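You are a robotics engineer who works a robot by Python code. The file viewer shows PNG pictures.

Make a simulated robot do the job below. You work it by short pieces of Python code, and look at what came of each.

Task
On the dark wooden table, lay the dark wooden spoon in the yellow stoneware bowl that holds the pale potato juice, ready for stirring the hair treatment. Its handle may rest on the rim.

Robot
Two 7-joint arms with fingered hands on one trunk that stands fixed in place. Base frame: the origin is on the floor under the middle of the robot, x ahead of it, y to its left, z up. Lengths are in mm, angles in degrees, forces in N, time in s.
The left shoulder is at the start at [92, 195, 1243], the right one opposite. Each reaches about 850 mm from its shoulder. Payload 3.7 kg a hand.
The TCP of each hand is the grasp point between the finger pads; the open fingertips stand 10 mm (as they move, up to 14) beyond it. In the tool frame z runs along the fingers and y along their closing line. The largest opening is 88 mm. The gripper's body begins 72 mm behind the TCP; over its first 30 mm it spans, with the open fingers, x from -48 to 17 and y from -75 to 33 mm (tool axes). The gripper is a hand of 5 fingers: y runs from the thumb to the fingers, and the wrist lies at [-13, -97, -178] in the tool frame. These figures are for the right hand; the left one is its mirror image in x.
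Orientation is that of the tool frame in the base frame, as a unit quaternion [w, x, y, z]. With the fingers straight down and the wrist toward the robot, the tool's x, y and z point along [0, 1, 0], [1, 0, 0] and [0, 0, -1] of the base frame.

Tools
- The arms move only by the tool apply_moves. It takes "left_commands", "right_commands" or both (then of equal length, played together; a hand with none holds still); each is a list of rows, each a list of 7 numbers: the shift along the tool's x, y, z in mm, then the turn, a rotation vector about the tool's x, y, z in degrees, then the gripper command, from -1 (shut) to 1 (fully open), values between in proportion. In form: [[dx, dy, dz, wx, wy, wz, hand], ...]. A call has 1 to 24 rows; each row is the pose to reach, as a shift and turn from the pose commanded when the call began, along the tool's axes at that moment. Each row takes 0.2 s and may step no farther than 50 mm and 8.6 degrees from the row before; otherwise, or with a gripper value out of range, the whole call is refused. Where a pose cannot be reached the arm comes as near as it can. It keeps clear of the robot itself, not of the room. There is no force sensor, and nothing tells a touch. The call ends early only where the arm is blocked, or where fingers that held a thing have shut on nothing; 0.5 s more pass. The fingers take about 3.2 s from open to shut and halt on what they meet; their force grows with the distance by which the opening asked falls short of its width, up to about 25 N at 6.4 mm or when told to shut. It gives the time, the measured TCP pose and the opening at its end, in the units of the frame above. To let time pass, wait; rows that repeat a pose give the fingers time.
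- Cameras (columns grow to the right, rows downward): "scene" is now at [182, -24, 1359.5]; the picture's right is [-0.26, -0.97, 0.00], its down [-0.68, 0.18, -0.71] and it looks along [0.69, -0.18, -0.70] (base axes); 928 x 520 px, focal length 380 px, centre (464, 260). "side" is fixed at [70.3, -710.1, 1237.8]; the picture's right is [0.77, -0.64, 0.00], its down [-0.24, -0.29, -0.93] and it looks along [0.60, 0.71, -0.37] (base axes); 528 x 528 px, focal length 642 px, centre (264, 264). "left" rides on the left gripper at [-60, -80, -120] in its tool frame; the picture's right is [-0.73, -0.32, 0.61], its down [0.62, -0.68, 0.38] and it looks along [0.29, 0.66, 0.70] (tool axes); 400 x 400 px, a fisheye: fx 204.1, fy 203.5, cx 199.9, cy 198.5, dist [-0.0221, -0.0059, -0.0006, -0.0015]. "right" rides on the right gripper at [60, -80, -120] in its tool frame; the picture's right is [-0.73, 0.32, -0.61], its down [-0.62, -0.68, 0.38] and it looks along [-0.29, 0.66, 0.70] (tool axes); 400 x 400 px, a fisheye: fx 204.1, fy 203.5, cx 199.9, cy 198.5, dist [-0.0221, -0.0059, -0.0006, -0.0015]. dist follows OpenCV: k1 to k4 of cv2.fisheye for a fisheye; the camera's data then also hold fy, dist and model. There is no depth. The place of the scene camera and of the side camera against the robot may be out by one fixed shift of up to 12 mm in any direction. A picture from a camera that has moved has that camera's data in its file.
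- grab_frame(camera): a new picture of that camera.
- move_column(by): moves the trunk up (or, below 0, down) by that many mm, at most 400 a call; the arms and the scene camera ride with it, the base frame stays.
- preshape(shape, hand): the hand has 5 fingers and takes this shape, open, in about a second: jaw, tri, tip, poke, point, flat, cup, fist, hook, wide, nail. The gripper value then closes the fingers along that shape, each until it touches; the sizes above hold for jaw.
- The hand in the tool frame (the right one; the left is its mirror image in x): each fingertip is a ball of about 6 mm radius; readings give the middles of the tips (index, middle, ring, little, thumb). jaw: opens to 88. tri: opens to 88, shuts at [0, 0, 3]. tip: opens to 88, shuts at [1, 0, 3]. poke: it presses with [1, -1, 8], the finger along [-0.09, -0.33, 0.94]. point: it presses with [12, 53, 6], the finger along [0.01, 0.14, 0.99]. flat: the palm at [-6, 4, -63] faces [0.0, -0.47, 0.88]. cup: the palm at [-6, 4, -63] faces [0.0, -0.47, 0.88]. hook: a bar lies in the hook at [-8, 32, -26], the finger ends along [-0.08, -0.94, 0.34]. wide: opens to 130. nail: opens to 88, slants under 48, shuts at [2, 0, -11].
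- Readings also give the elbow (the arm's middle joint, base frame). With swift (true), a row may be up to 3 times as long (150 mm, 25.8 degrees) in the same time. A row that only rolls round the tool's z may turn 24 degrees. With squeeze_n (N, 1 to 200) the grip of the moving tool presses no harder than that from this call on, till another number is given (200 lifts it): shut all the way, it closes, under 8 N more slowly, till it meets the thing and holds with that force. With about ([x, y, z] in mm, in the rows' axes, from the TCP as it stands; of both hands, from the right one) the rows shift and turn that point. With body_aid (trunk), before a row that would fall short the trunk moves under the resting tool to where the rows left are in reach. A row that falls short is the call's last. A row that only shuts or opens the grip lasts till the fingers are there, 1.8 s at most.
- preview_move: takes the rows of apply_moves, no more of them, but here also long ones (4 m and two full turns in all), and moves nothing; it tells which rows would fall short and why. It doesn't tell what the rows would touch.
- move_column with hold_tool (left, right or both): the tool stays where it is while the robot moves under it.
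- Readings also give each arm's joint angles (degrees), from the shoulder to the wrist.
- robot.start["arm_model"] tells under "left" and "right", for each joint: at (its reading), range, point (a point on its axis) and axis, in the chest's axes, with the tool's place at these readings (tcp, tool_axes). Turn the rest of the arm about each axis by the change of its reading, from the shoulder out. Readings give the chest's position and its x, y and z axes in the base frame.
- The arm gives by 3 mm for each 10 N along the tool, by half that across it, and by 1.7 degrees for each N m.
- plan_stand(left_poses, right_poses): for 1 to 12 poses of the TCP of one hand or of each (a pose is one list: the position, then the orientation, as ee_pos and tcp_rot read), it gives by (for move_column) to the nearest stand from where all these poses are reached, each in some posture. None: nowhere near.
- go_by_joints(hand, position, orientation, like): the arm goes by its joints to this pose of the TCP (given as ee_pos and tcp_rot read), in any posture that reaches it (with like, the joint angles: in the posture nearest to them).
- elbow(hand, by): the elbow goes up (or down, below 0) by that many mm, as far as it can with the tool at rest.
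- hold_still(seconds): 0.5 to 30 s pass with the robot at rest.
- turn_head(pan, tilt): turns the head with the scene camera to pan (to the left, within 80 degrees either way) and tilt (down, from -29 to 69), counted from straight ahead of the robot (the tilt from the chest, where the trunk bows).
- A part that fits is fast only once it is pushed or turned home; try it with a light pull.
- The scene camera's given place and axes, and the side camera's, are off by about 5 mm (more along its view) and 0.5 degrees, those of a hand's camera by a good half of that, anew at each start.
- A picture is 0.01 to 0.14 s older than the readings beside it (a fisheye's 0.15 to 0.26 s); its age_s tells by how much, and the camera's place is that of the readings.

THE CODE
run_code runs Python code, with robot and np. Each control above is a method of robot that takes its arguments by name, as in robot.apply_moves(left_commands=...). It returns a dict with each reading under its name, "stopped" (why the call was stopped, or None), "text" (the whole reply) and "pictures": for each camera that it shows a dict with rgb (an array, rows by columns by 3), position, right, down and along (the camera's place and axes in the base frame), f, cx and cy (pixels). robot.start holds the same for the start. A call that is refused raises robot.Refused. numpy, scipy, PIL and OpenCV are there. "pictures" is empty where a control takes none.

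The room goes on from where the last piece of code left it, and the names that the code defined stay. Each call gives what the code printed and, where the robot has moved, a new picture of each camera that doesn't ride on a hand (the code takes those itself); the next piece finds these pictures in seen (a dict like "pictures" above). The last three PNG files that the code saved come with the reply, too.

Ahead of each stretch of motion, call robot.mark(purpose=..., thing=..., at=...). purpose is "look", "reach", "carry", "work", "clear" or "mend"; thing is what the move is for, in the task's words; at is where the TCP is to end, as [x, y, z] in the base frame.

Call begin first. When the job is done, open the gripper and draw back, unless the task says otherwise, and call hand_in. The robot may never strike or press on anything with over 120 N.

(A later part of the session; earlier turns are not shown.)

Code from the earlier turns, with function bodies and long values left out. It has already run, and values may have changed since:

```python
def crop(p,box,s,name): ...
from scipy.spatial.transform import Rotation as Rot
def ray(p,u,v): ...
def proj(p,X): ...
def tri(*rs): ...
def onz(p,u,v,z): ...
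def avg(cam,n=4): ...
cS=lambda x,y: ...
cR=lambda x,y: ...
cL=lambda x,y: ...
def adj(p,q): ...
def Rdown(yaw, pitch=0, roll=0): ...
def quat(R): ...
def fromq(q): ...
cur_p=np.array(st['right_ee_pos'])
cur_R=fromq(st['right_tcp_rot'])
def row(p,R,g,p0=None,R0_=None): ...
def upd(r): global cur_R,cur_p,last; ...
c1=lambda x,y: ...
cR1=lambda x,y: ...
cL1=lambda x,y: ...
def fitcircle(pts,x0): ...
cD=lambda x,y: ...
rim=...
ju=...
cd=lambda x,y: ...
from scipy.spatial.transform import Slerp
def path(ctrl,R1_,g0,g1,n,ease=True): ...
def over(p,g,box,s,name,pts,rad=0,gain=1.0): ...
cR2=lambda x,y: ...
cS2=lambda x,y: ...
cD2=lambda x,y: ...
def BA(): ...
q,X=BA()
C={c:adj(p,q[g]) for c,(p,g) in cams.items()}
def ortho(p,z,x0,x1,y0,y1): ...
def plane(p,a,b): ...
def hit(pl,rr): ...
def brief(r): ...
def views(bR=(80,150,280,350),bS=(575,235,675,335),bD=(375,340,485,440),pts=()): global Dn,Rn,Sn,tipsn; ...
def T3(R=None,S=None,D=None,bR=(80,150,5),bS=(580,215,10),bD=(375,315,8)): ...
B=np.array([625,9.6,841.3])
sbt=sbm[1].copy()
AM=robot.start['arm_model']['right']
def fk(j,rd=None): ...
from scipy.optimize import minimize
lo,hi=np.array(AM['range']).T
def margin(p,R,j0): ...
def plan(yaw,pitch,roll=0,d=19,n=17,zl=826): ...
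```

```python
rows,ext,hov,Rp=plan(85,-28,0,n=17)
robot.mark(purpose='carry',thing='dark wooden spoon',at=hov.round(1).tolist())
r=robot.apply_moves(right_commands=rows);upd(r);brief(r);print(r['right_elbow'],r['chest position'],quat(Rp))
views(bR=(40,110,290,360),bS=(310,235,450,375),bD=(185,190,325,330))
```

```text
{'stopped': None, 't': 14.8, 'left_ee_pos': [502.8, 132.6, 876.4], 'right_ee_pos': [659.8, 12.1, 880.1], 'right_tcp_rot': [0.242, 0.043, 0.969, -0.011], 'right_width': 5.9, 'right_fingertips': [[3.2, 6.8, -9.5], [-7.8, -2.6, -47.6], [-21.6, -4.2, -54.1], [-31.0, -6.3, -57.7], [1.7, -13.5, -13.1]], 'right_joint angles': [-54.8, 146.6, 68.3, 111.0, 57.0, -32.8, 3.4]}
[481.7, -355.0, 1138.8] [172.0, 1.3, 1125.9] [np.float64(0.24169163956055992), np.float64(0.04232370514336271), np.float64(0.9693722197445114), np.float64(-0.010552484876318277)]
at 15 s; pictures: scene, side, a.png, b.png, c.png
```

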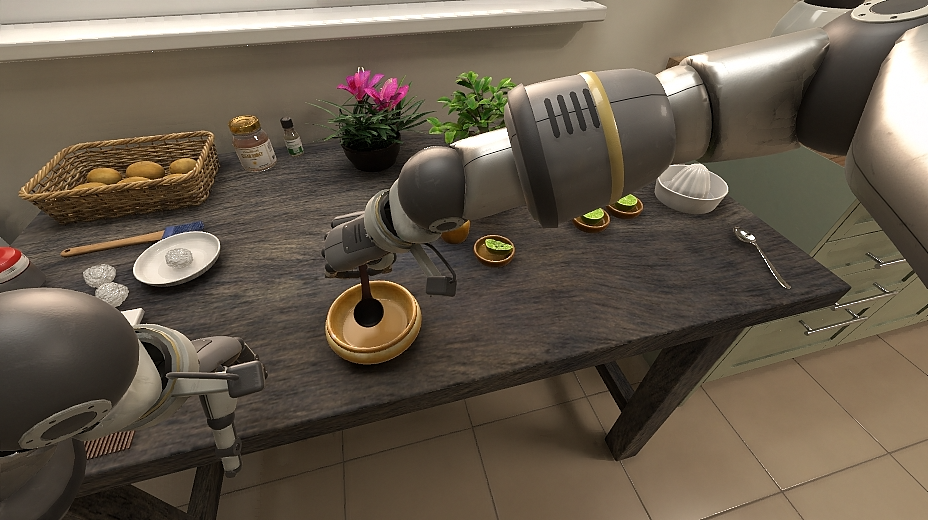

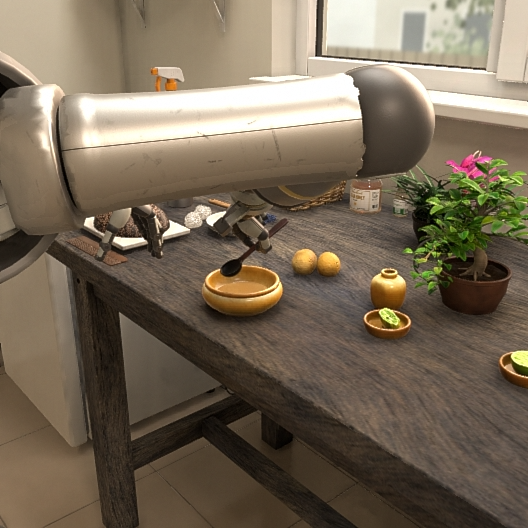

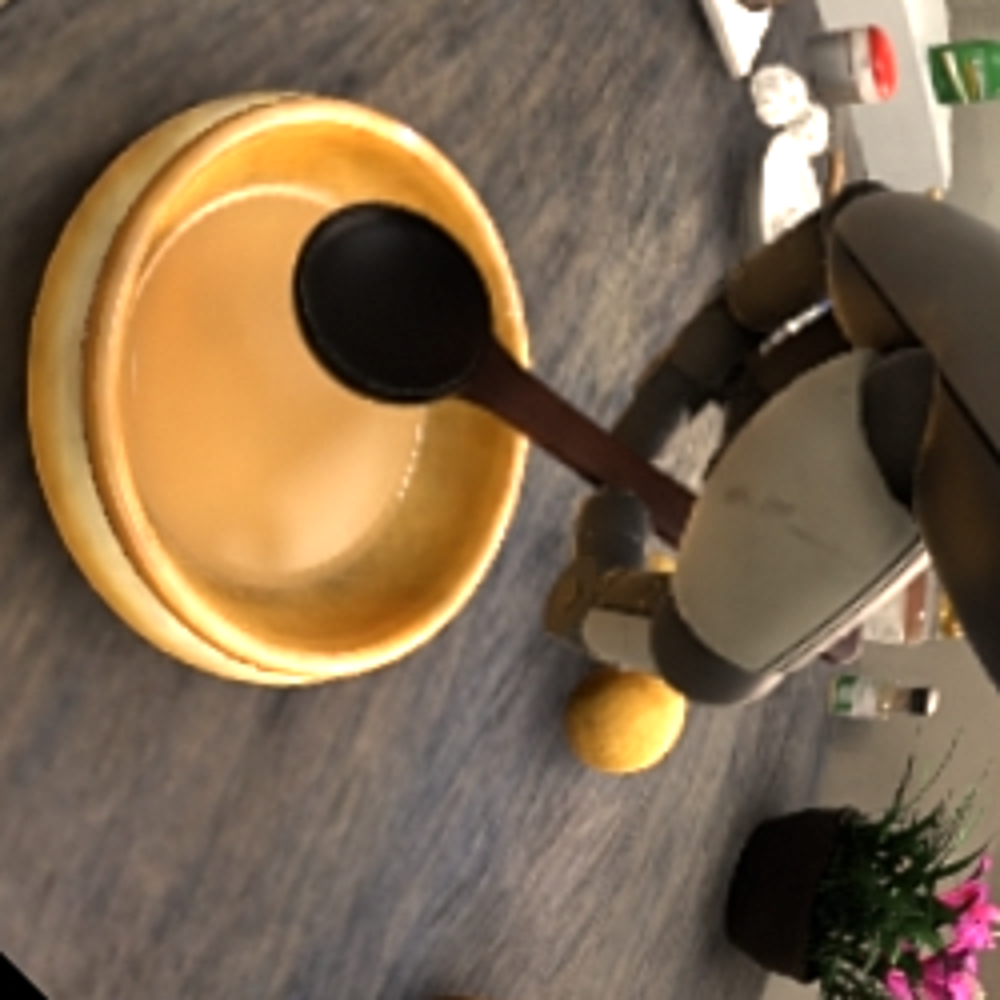

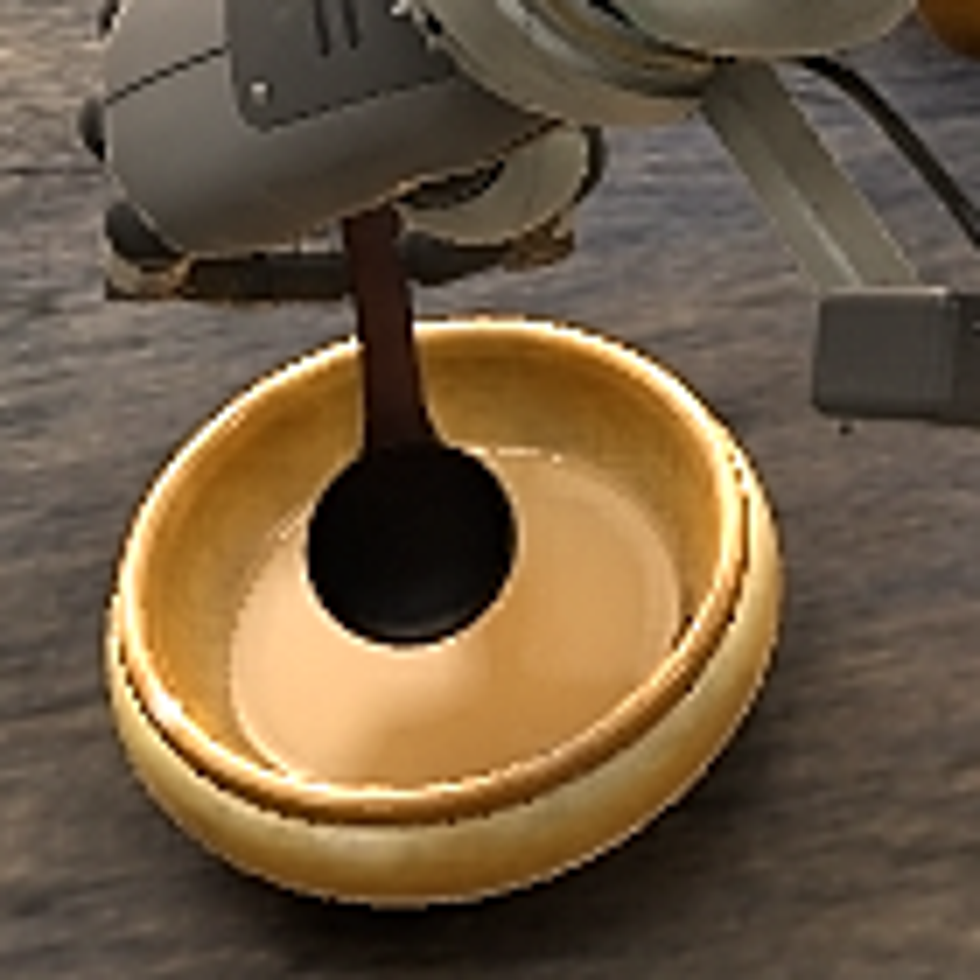

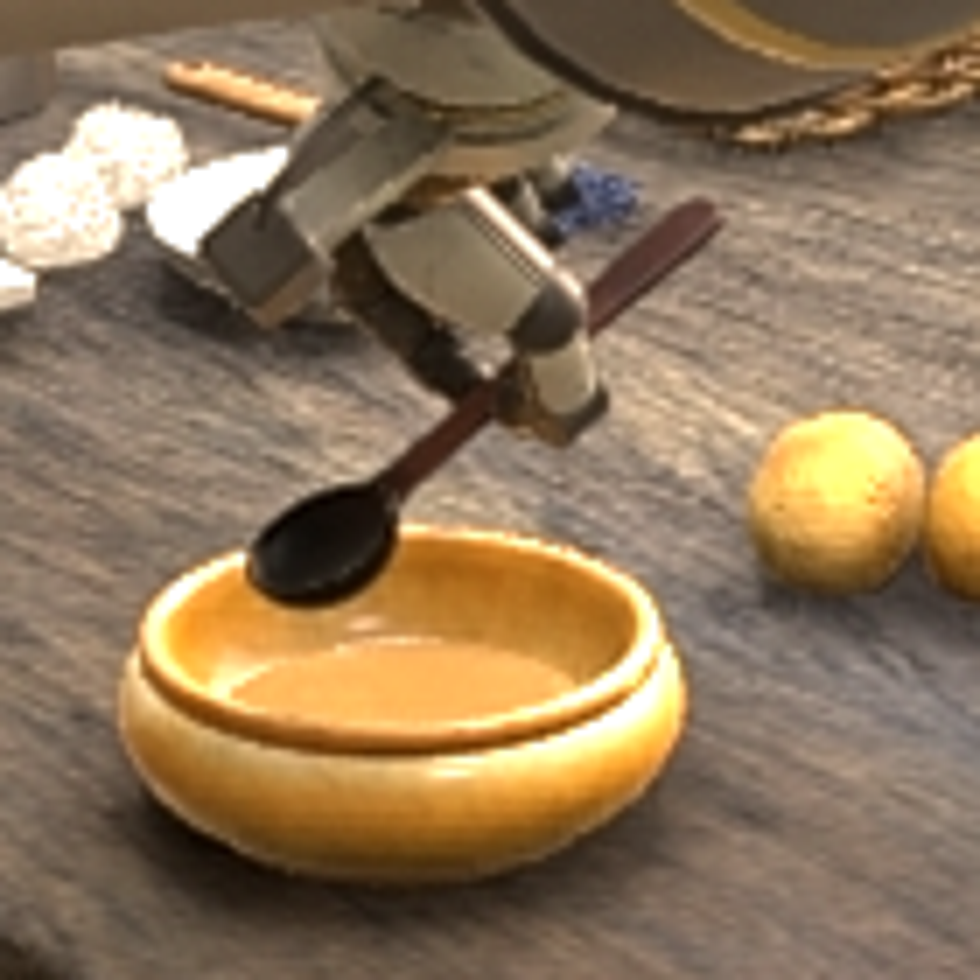

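```python
bb=dict(bR=(40,110,4),bS=(310,235,7),bD=(185,190,7))
sbm=T3((393,301),(412,543),(322,538),**bb);print('scoop',sbm)
print('neck',T3((482,372),(402,440),(392,485),**bb))
print('thumb knuckle',T3((568,590),(535,250),(548,420),**bb))
print('tips',tipsn[[0,4]])
C['R3']=adj(Rn,q['R']);c3=lambda x,y:(40+x/4,110+y/4)
rim3=[('R3',c3(*p)) for p in [(320,108),(108,390),(523,400),(310,663),(165,190),(175,580),(455,600),(430,160)]]
print('rim',fitcircle(rim+rim3*2,[625,10,840,56]))
ju3=[('R3',c3(*p)) for p in [(280,188),(160,245),(418,440),(280,580),(165,520),(390,510)]]
print('juice',fitcircle(ju+ju3,[625,10,819,43]))
```

```text
scoop (array([603.6,   9.7, 867.8]), array([ 55. ,  -7.4, -15.4]), [1.6, 0.9, 1.2])
neck (array([621. ,   8.8, 875.5]), array([ 36. ,  -6.7, -14. ]), [1.2, 0.6, 0.7])
thumb knuckle (array([641.9, -18.7, 893.2]), array([  7.2, -32.3, -18.6]), [2.0, 1.2, 0.9])
tips [[ 6.53141296e+02  1.95233898e+01  8.86976405e+02]
 [ 6.50973467e+02 -6.61917268e-01  8.90869206e+02]]
rim (array([625.2,   9.6, 840.1,  54. ]), np.float64(0.83))
juice (array([623.8,   9.3, 820. ,  41.7]), np.float64(0.79))
at 15 s; pictures: none, as the robot has not moved
```

```python
tg=cur_p+np.array([3,0,-47.])
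rows=path([tg],cur_R,-1,-1,8)
pv=robot.preview_move(right_commands=rows);print(pv['text'])
if 'every row is in reach' in pv['text']:
    robot.mark(purpose='carry',thing='dark wooden spoon',at=tg.round(1).tolist())
    r=robot.apply_moves(right_commands=rows);upd(r);brief(r)
    views(bR=(40,110,290,360),bS=(310,235,450,375),bD=(185,190,325,330))
```

```text
every row is in reach
right fingertips at the last pose, as now bent (base frame): [[656.0, 19.0, 840.0], [647.0, 11.0, 879.0], [656.0, 8.0, 890.0], [662.0, 6.0, 899.0], [654.0, -1.0, 842.0]]
{'stopped': None, 't': 16.8, 'left_ee_pos': [502.4, 132.5, 876.9], 'right_ee_pos': [662.3, 11.4, 833.0], 'right_tcp_rot': [0.243, 0.042, 0.969, -0.011], 'right_width': 5.9, 'right_fingertips': [[3.2, 6.8, -9.5], [-7.8, -2.6, -47.6], [-21.6, -4.2, -54.1], [-31.0, -6.3, -57.7], [1.7, -13.5, -13.1]], 'right_joint angles': [-64.5, 146.7, 71.9, 107.6, 50.8, -33.1, 1.5]}
at 17 s; pictures: scene, side, a.png, b.png, c.png
```

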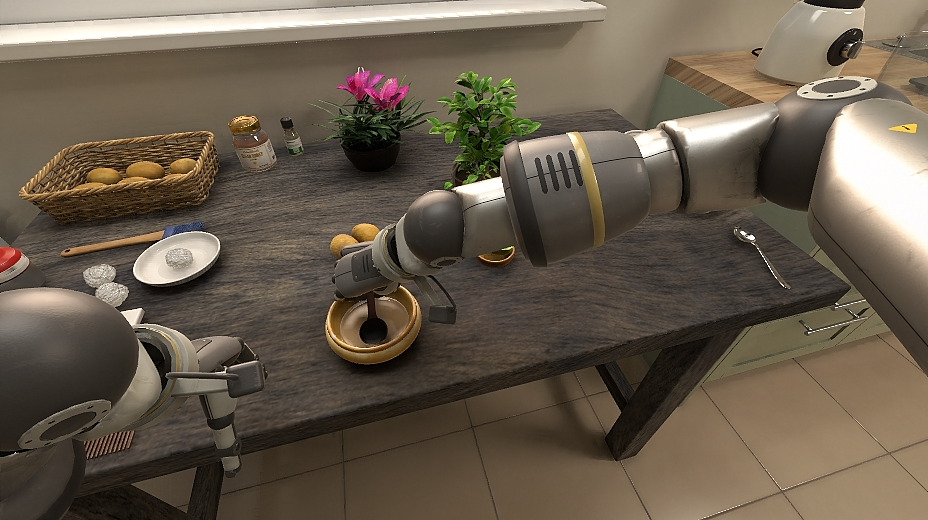

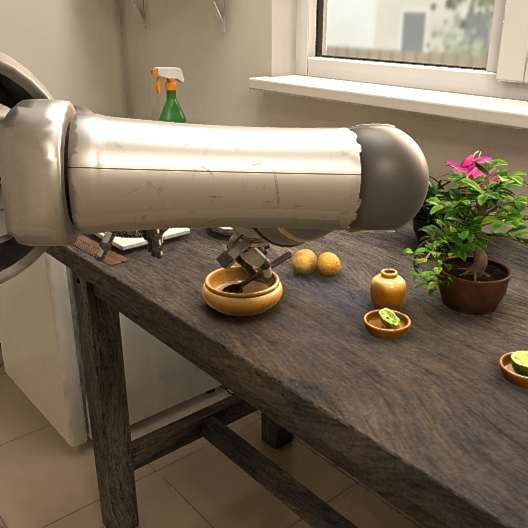

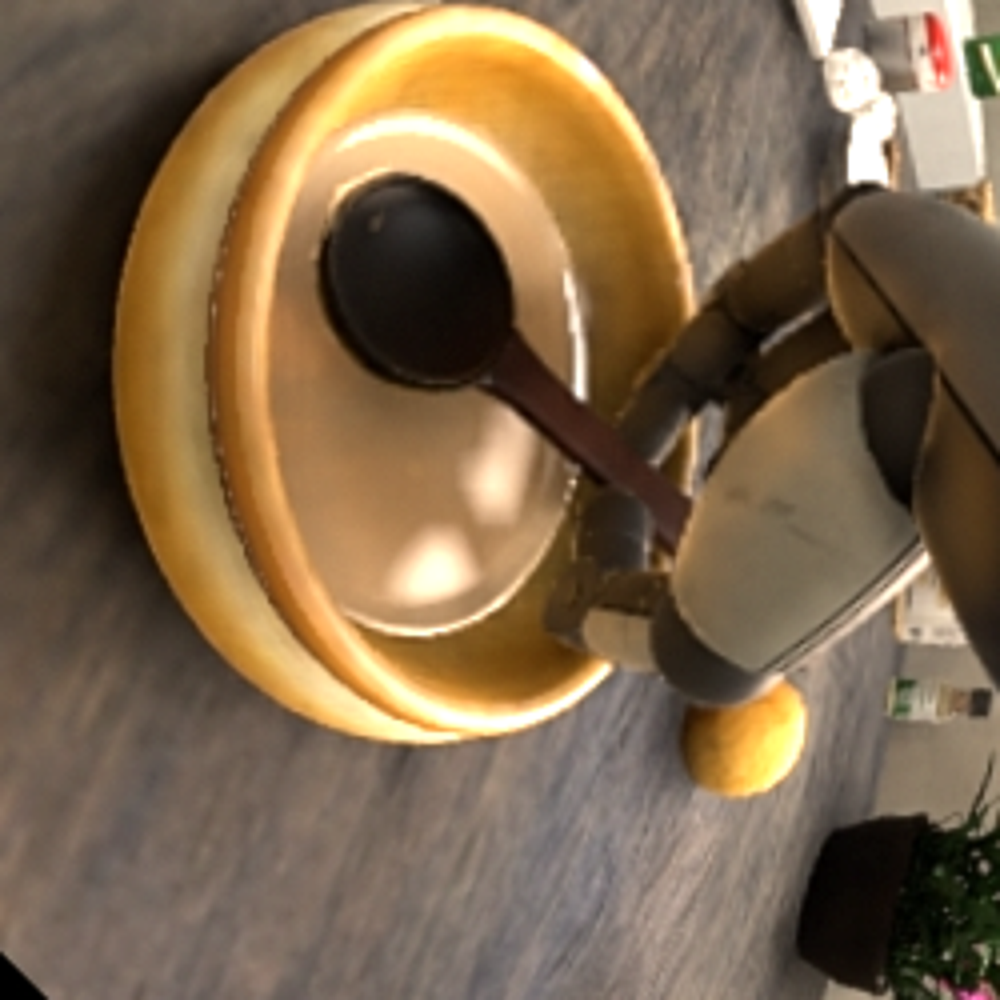

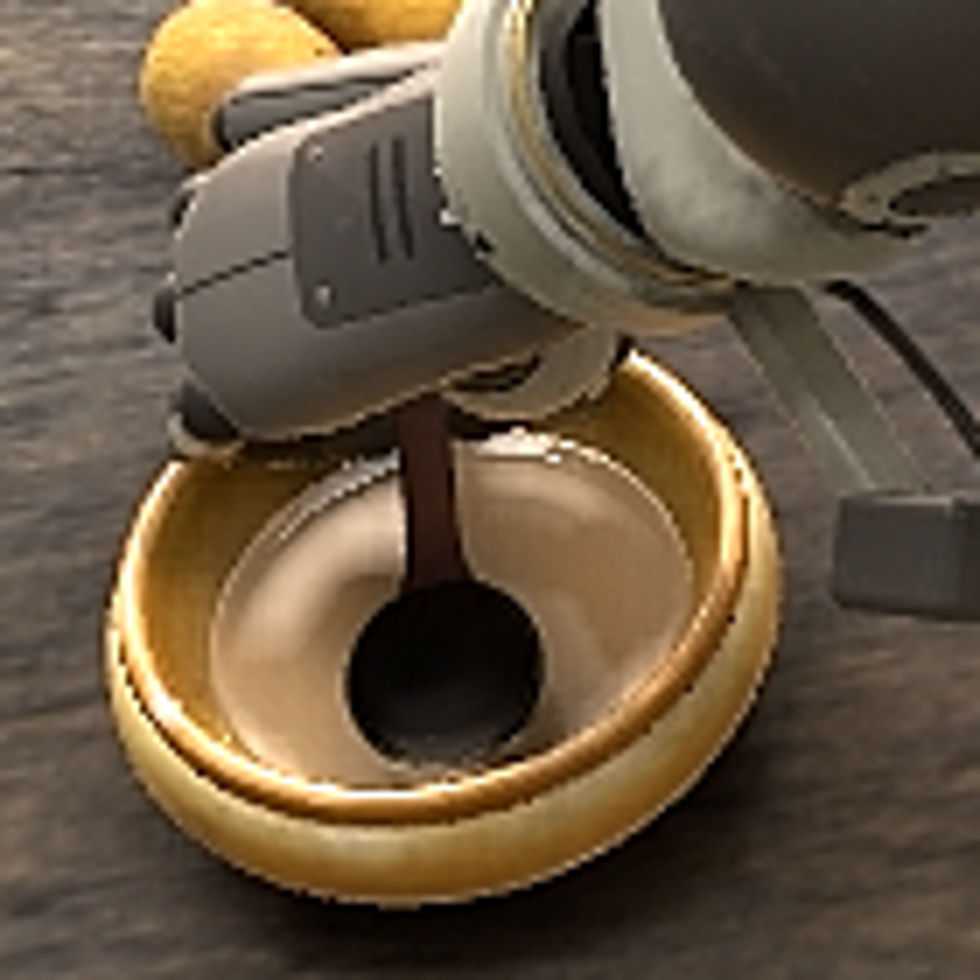

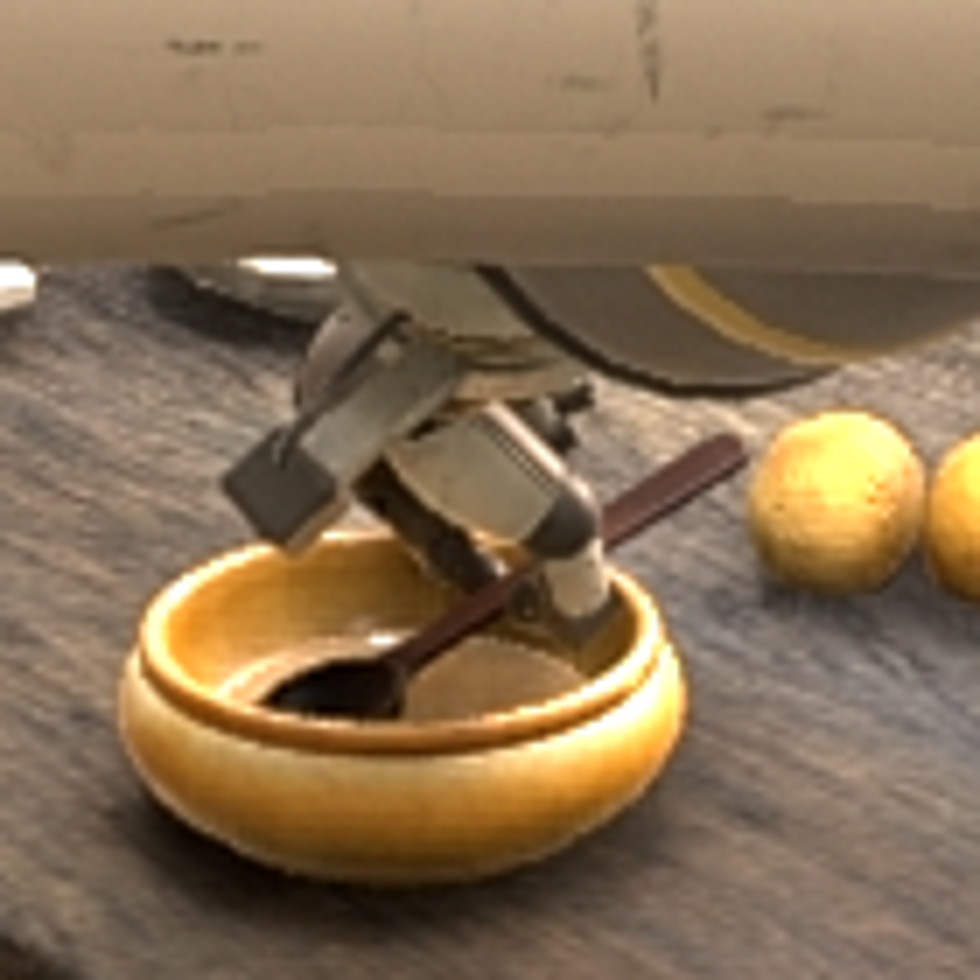

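```python
sbm=T3((418,277),(444,678),(335,697),**bb);print('scoop',sbm)
nk=T3((505,357),(438,580),(400,660),**bb);print('neck',nk)
print('tips',tipsn[[0,4]].round(1))
Da=adj(Dn,q['D'])
pl=(np.array([0,9.0,0]),np.array([0,1.,0]))
for uv in [(400,657),(480,604),(620,510),(737,441)]: print(hit(pl,ray(Da,185+uv[0]/7,190+uv[1]/7)))
print(robot.preview_move(right_commands=path([cur_p+[0,0,-5]],cur_R,-1,-1,2))['text'])
```

```text
scoop (array([604.9,  10.7, 828.4]), array([ 52.5,  -5.7, -22.9]), [1.4, 0.8, 1.3])
neck (array([623. ,   9.9, 833.4]), array([ 34.2,  -4.9, -18.8]), [0.5, 0.3, 0.3])
tips [[655.6  18.8 839.9]
 [653.5  -1.4 843.8]]
[622.4   9.  834.9]
[645.3   9.  841.2]
[686.8   9.  853. ]
[722.8   9.  860.8]
every row is in reach
right fingertips at the last pose, as now bent (base frame): [[656.0, 19.0, 835.0], [647.0, 11.0, 874.0], [656.0, 8.0, 885.0], [662.0, 6.0, 893.0], [654.0, -1.0, 837.0]]
at 17 s; pictures: scene, side
```

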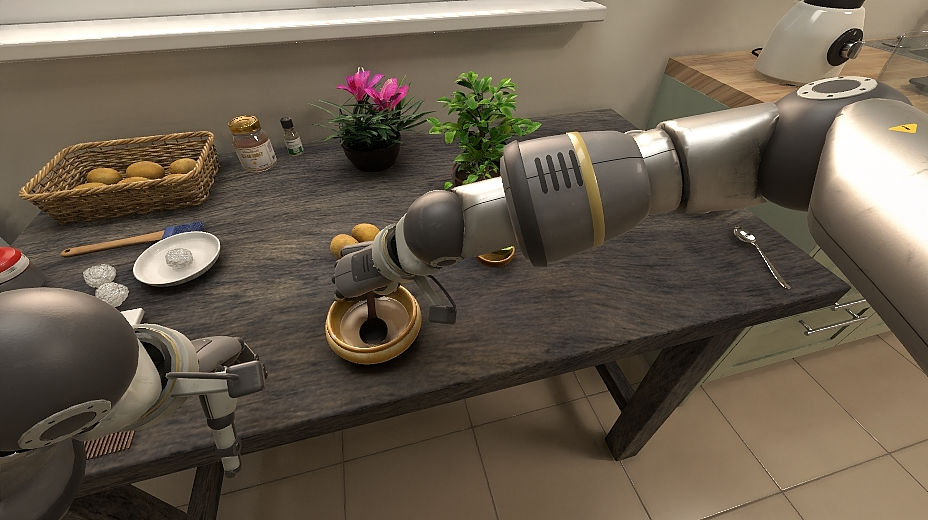

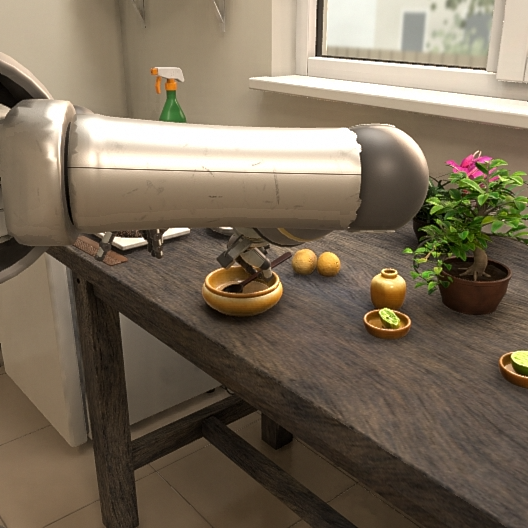

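```python
tg=cur_p+np.array([-0.5,0,-3.2])
robot.mark(purpose='carry',thing='dark wooden spoon',at=tg.round(1).tolist())
r=robot.apply_moves(right_commands=path([tg],cur_R,-1,-1,2));upd(r);brief(r)
tg=cur_p+np.array([0,-1,0])
robot.mark(purpose='clear',thing='dark wooden spoon',at=tg.round(1).tolist())
r=robot.apply_moves(right_commands=path([tg],cur_R,-0.85,-0.52,4));upd(r);brief(r)
views(bR=(40,110,290,360),bS=(310,235,450,375),bD=(185,190,325,330))
```

```text
{'stopped': None, 't': 17.7, 'left_ee_pos': [502.4, 132.6, 877.0], 'right_ee_pos': [662.3, 12.1, 829.8], 'right_tcp_rot': [0.243, 0.042, 0.969, -0.011], 'right_width': 6.0, 'right_fingertips': [[3.2, 6.8, -9.5], [-7.8, -2.6, -47.6], [-21.6, -4.2, -54.1], [-31.0, -6.3, -57.7], [1.7, -13.5, -13.1]], 'right_joint angles': [-64.8, 146.7, 71.9, 107.7, 50.1, -33.1, 1.9]}
{'stopped': None, 't': 19.6, 'left_ee_pos': [502.4, 132.6, 876.9], 'right_ee_pos': [662.2, 12.0, 829.3], 'right_tcp_rot': [0.243, 0.042, 0.969, -0.011], 'right_width': 19.8, 'right_fingertips': [[3.1, 16.0, -10.1], [-8.4, -3.5, -40.5], [-21.1, -7.0, -46.9], [-30.5, -6.6, -52.5], [1.5, -16.9, -12.8]], 'right_joint angles': [-64.8, 146.7, 71.9, 107.7, 50.1, -33.1, 1.9]}
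at 20 s; pictures: scene, side, a.png, b.png, c.png
```

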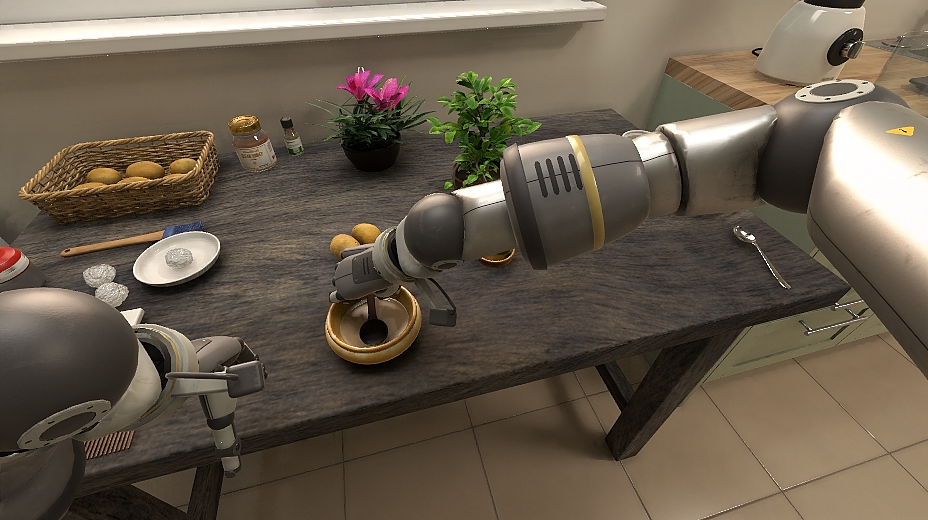

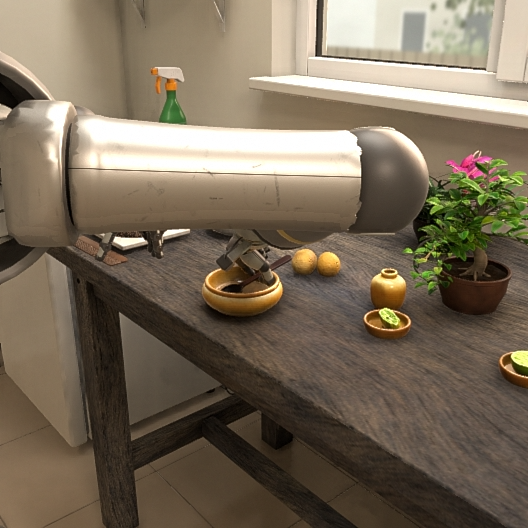

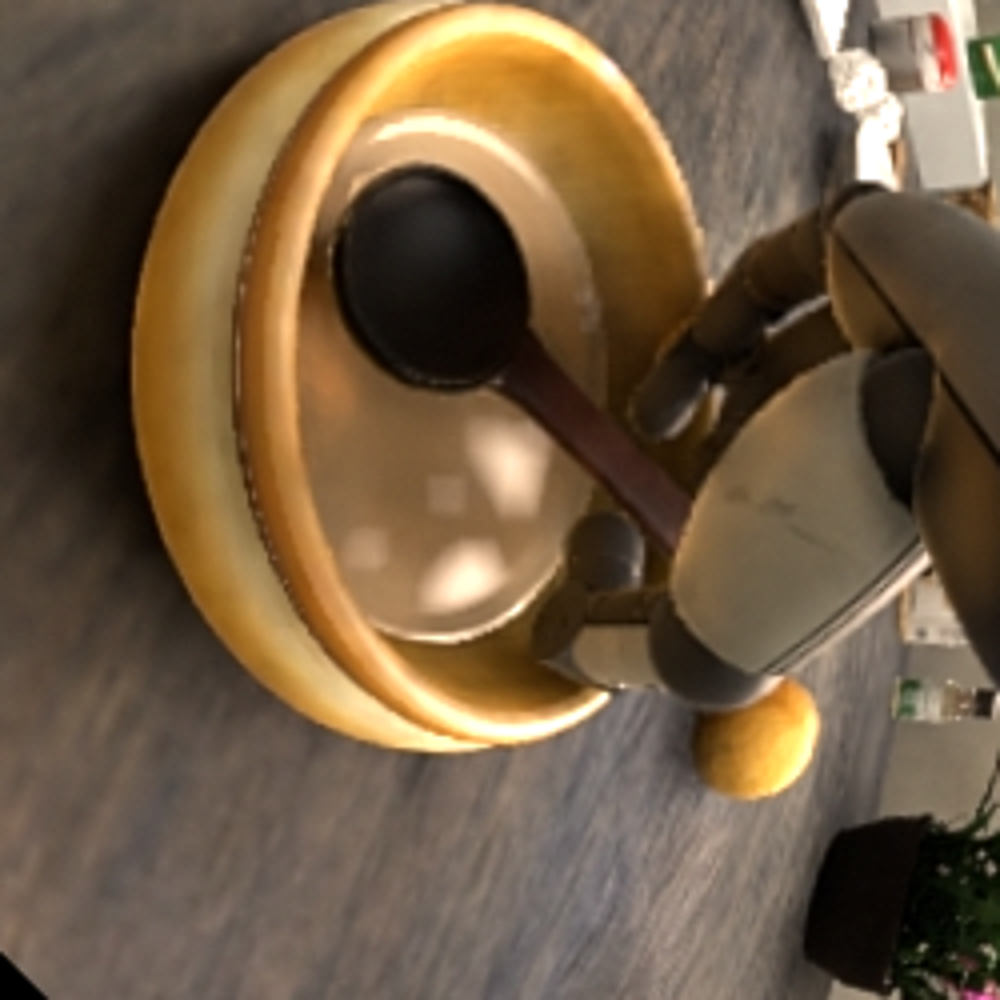

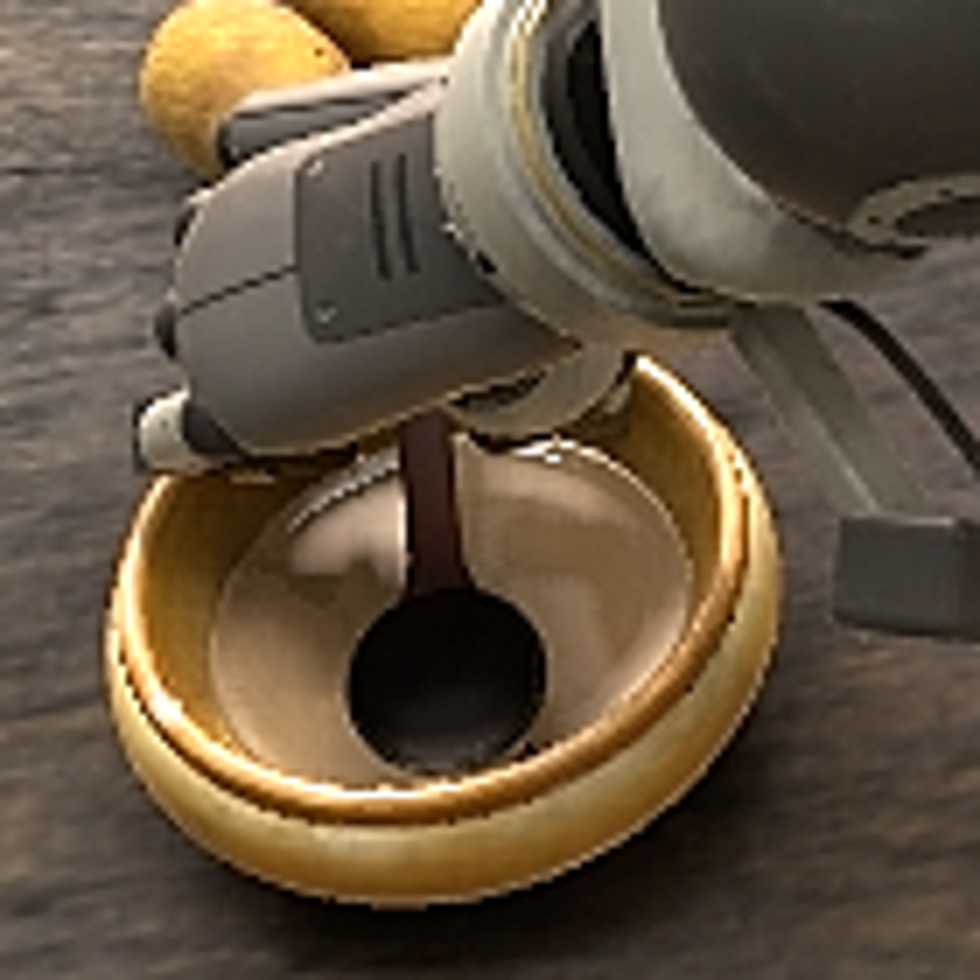

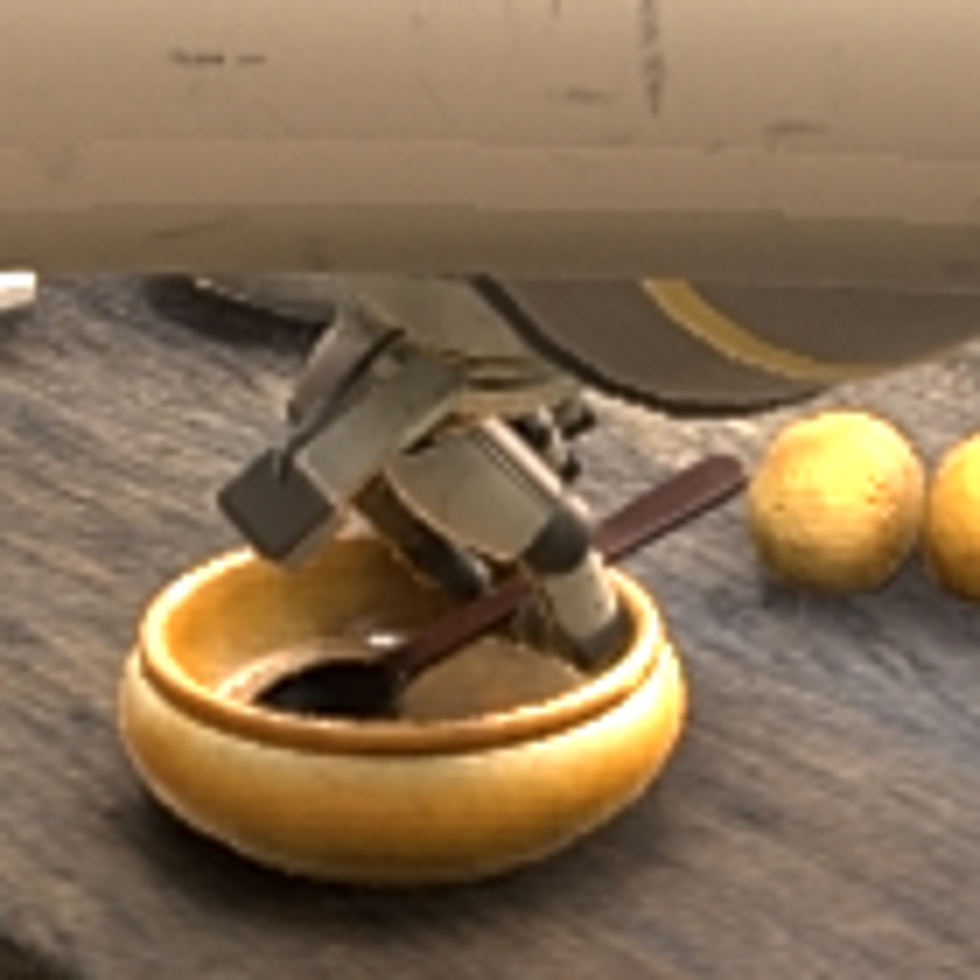

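```python
offs=[(0,-1,6),(0,-1.5,15),(0,-2,28),(-1,-3,45),(-4,-9,66),(-11,-22,88),(-21,-44,108),(-33,-73,124),(-46,-105,135),(-58,-137,142),(-68,-164,146),(-75,-184,148),(-79,-196,149),(-80,-200,150)]
gs=[-0.52]*3+list(np.linspace(-0.4,1,11))
sl=Slerp([0,1],Rot.concatenate([cur_R,Rdown(85,-15)]))
rows=[row(cur_p+o,sl(max(0,(-o[1]-3)/197)),g) for o,g in zip(offs,gs)]
pv=robot.preview_move(right_commands=rows);print(pv['text'])
if 'every row is in reach' in pv['text']:
    robot.mark(purpose='clear',thing='dark wooden spoon',at=(cur_p+offs[-1]).round(1).tolist())
    r=robot.apply_moves(right_commands=rows,squeeze_n=200);upd(r);brief(r)
    views(bR=(0,0,400,400),bS=(310,235,450,375),bD=(185,190,325,330))
```

```text
every row is in reach
right fingertips at the last pose, as now bent (base frame): [[580.0, -173.0, 989.0], [580.0, -192.0, 1020.0], [590.0, -196.0, 1031.0], [598.0, -198.0, 1039.0], [576.0, -206.0, 991.0]]
{'stopped': None, 't': 22.9, 'left_ee_pos': [502.5, 132.6, 876.9], 'right_ee_pos': [581.9, -188.5, 980.5], 'right_tcp_rot': [0.13, 0.043, 0.991, -0.006], 'right_width': 73.8, 'right_fingertips': [[-0.2, 47.8, 1.6], [-8.4, -3.5, -40.5], [-21.3, -4.9, -46.1], [-30.1, -6.2, -51.8], [1.1, -46.8, 1.8]], 'right_joint angles': [-37.4, 109.5, 69.3, 122.2, 111.1, -50.1, -45.0]}
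at 25 s; pictures: scene, side, a.png, b.png, c.png
```

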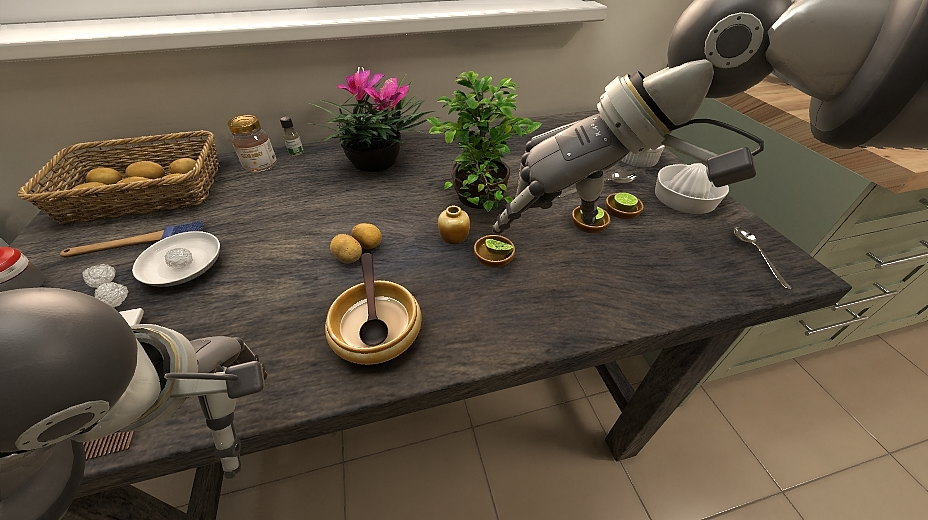

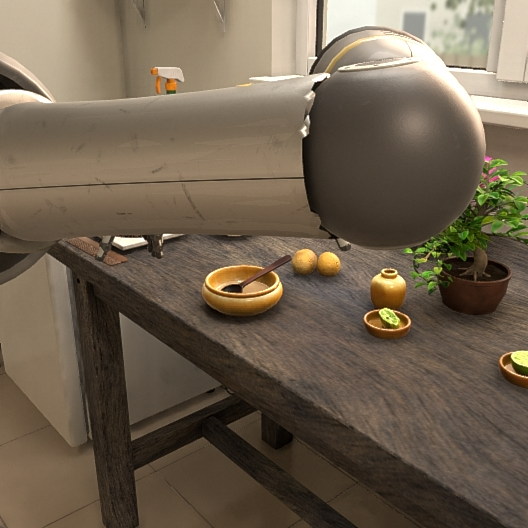

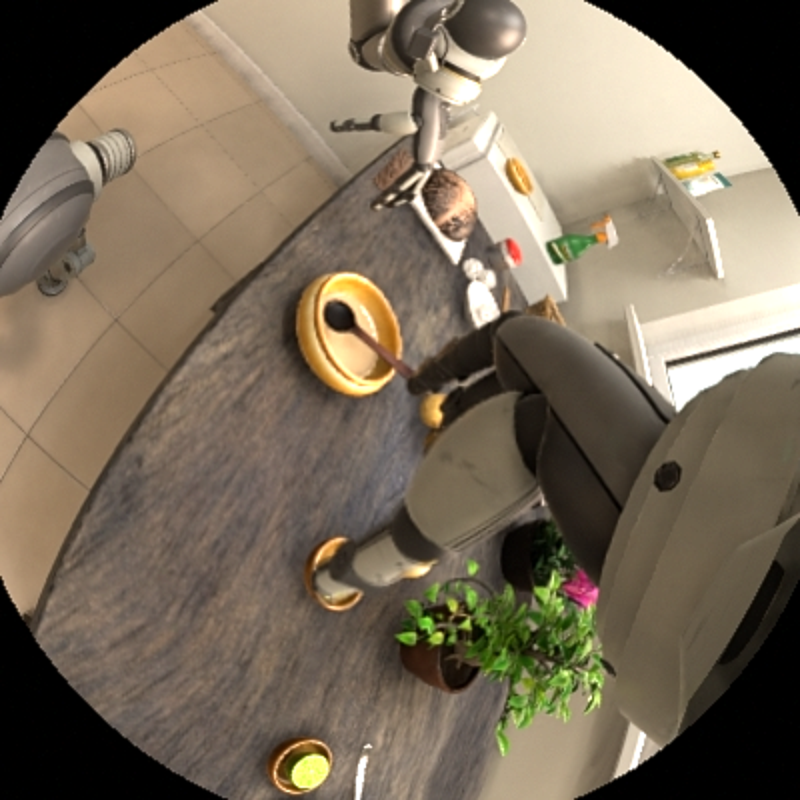

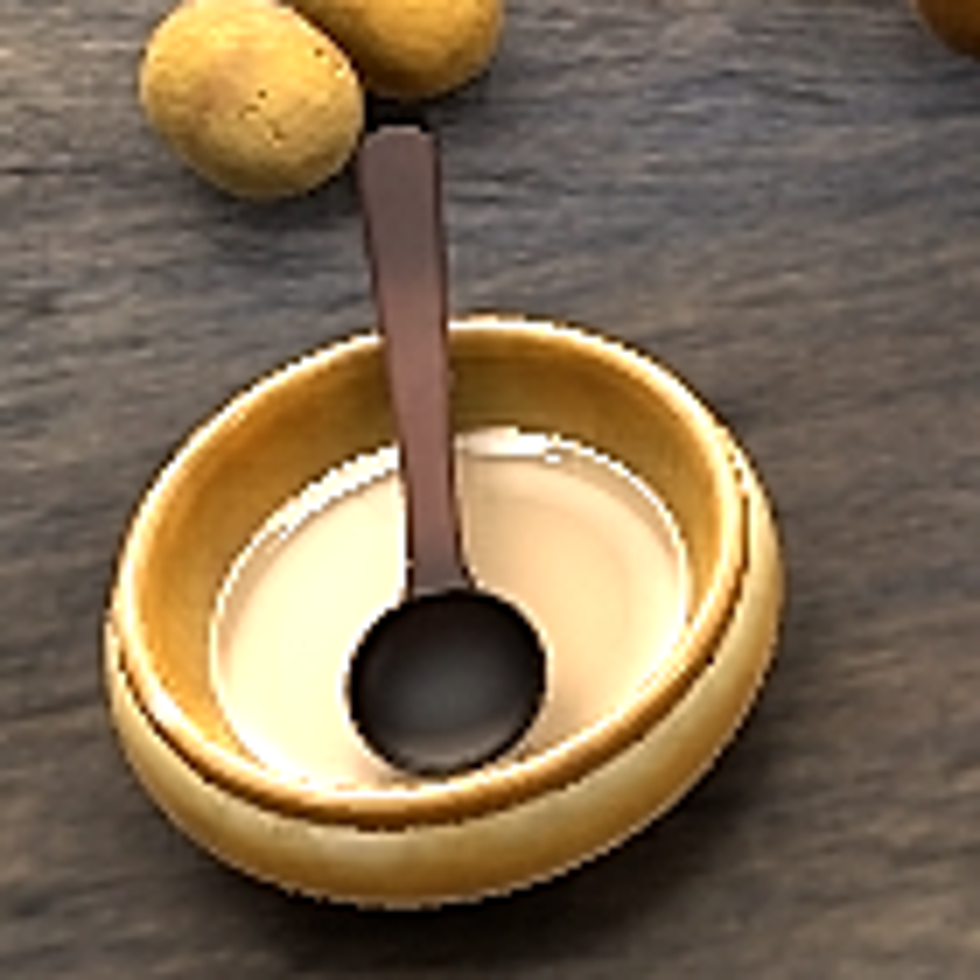

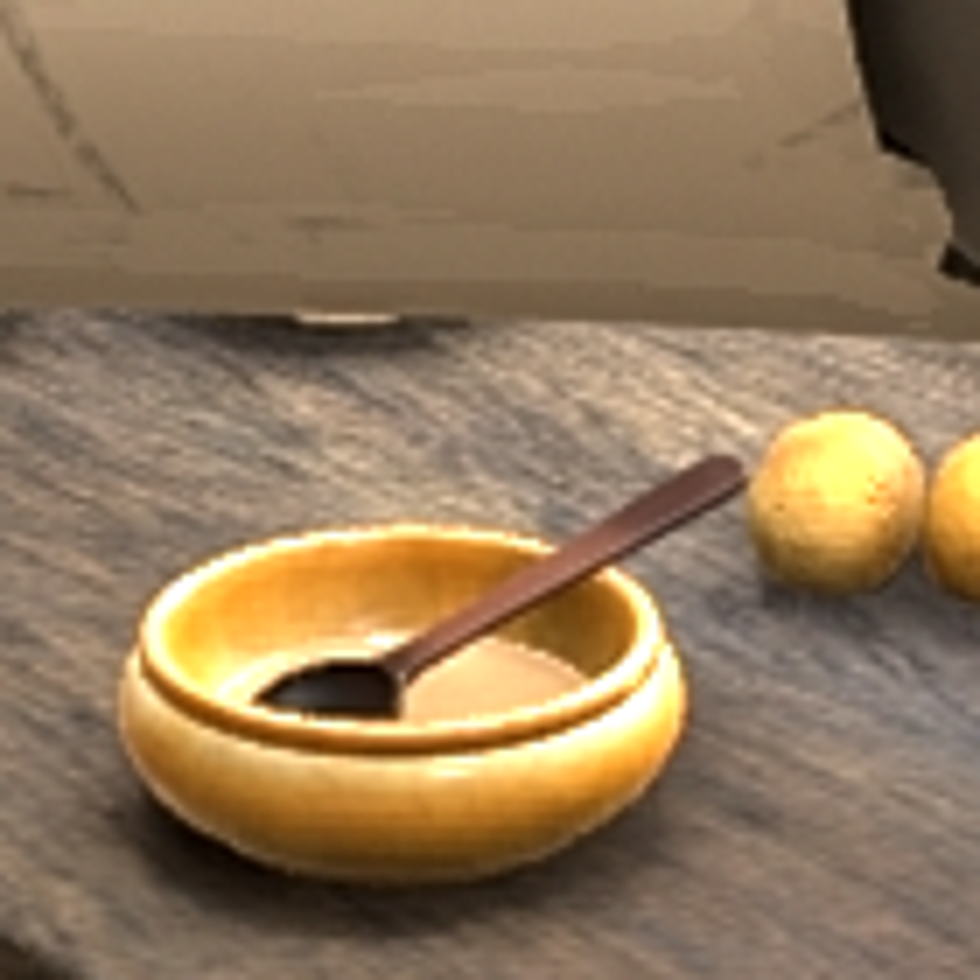

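Request:
hand_in()

```text
Handed in.
```

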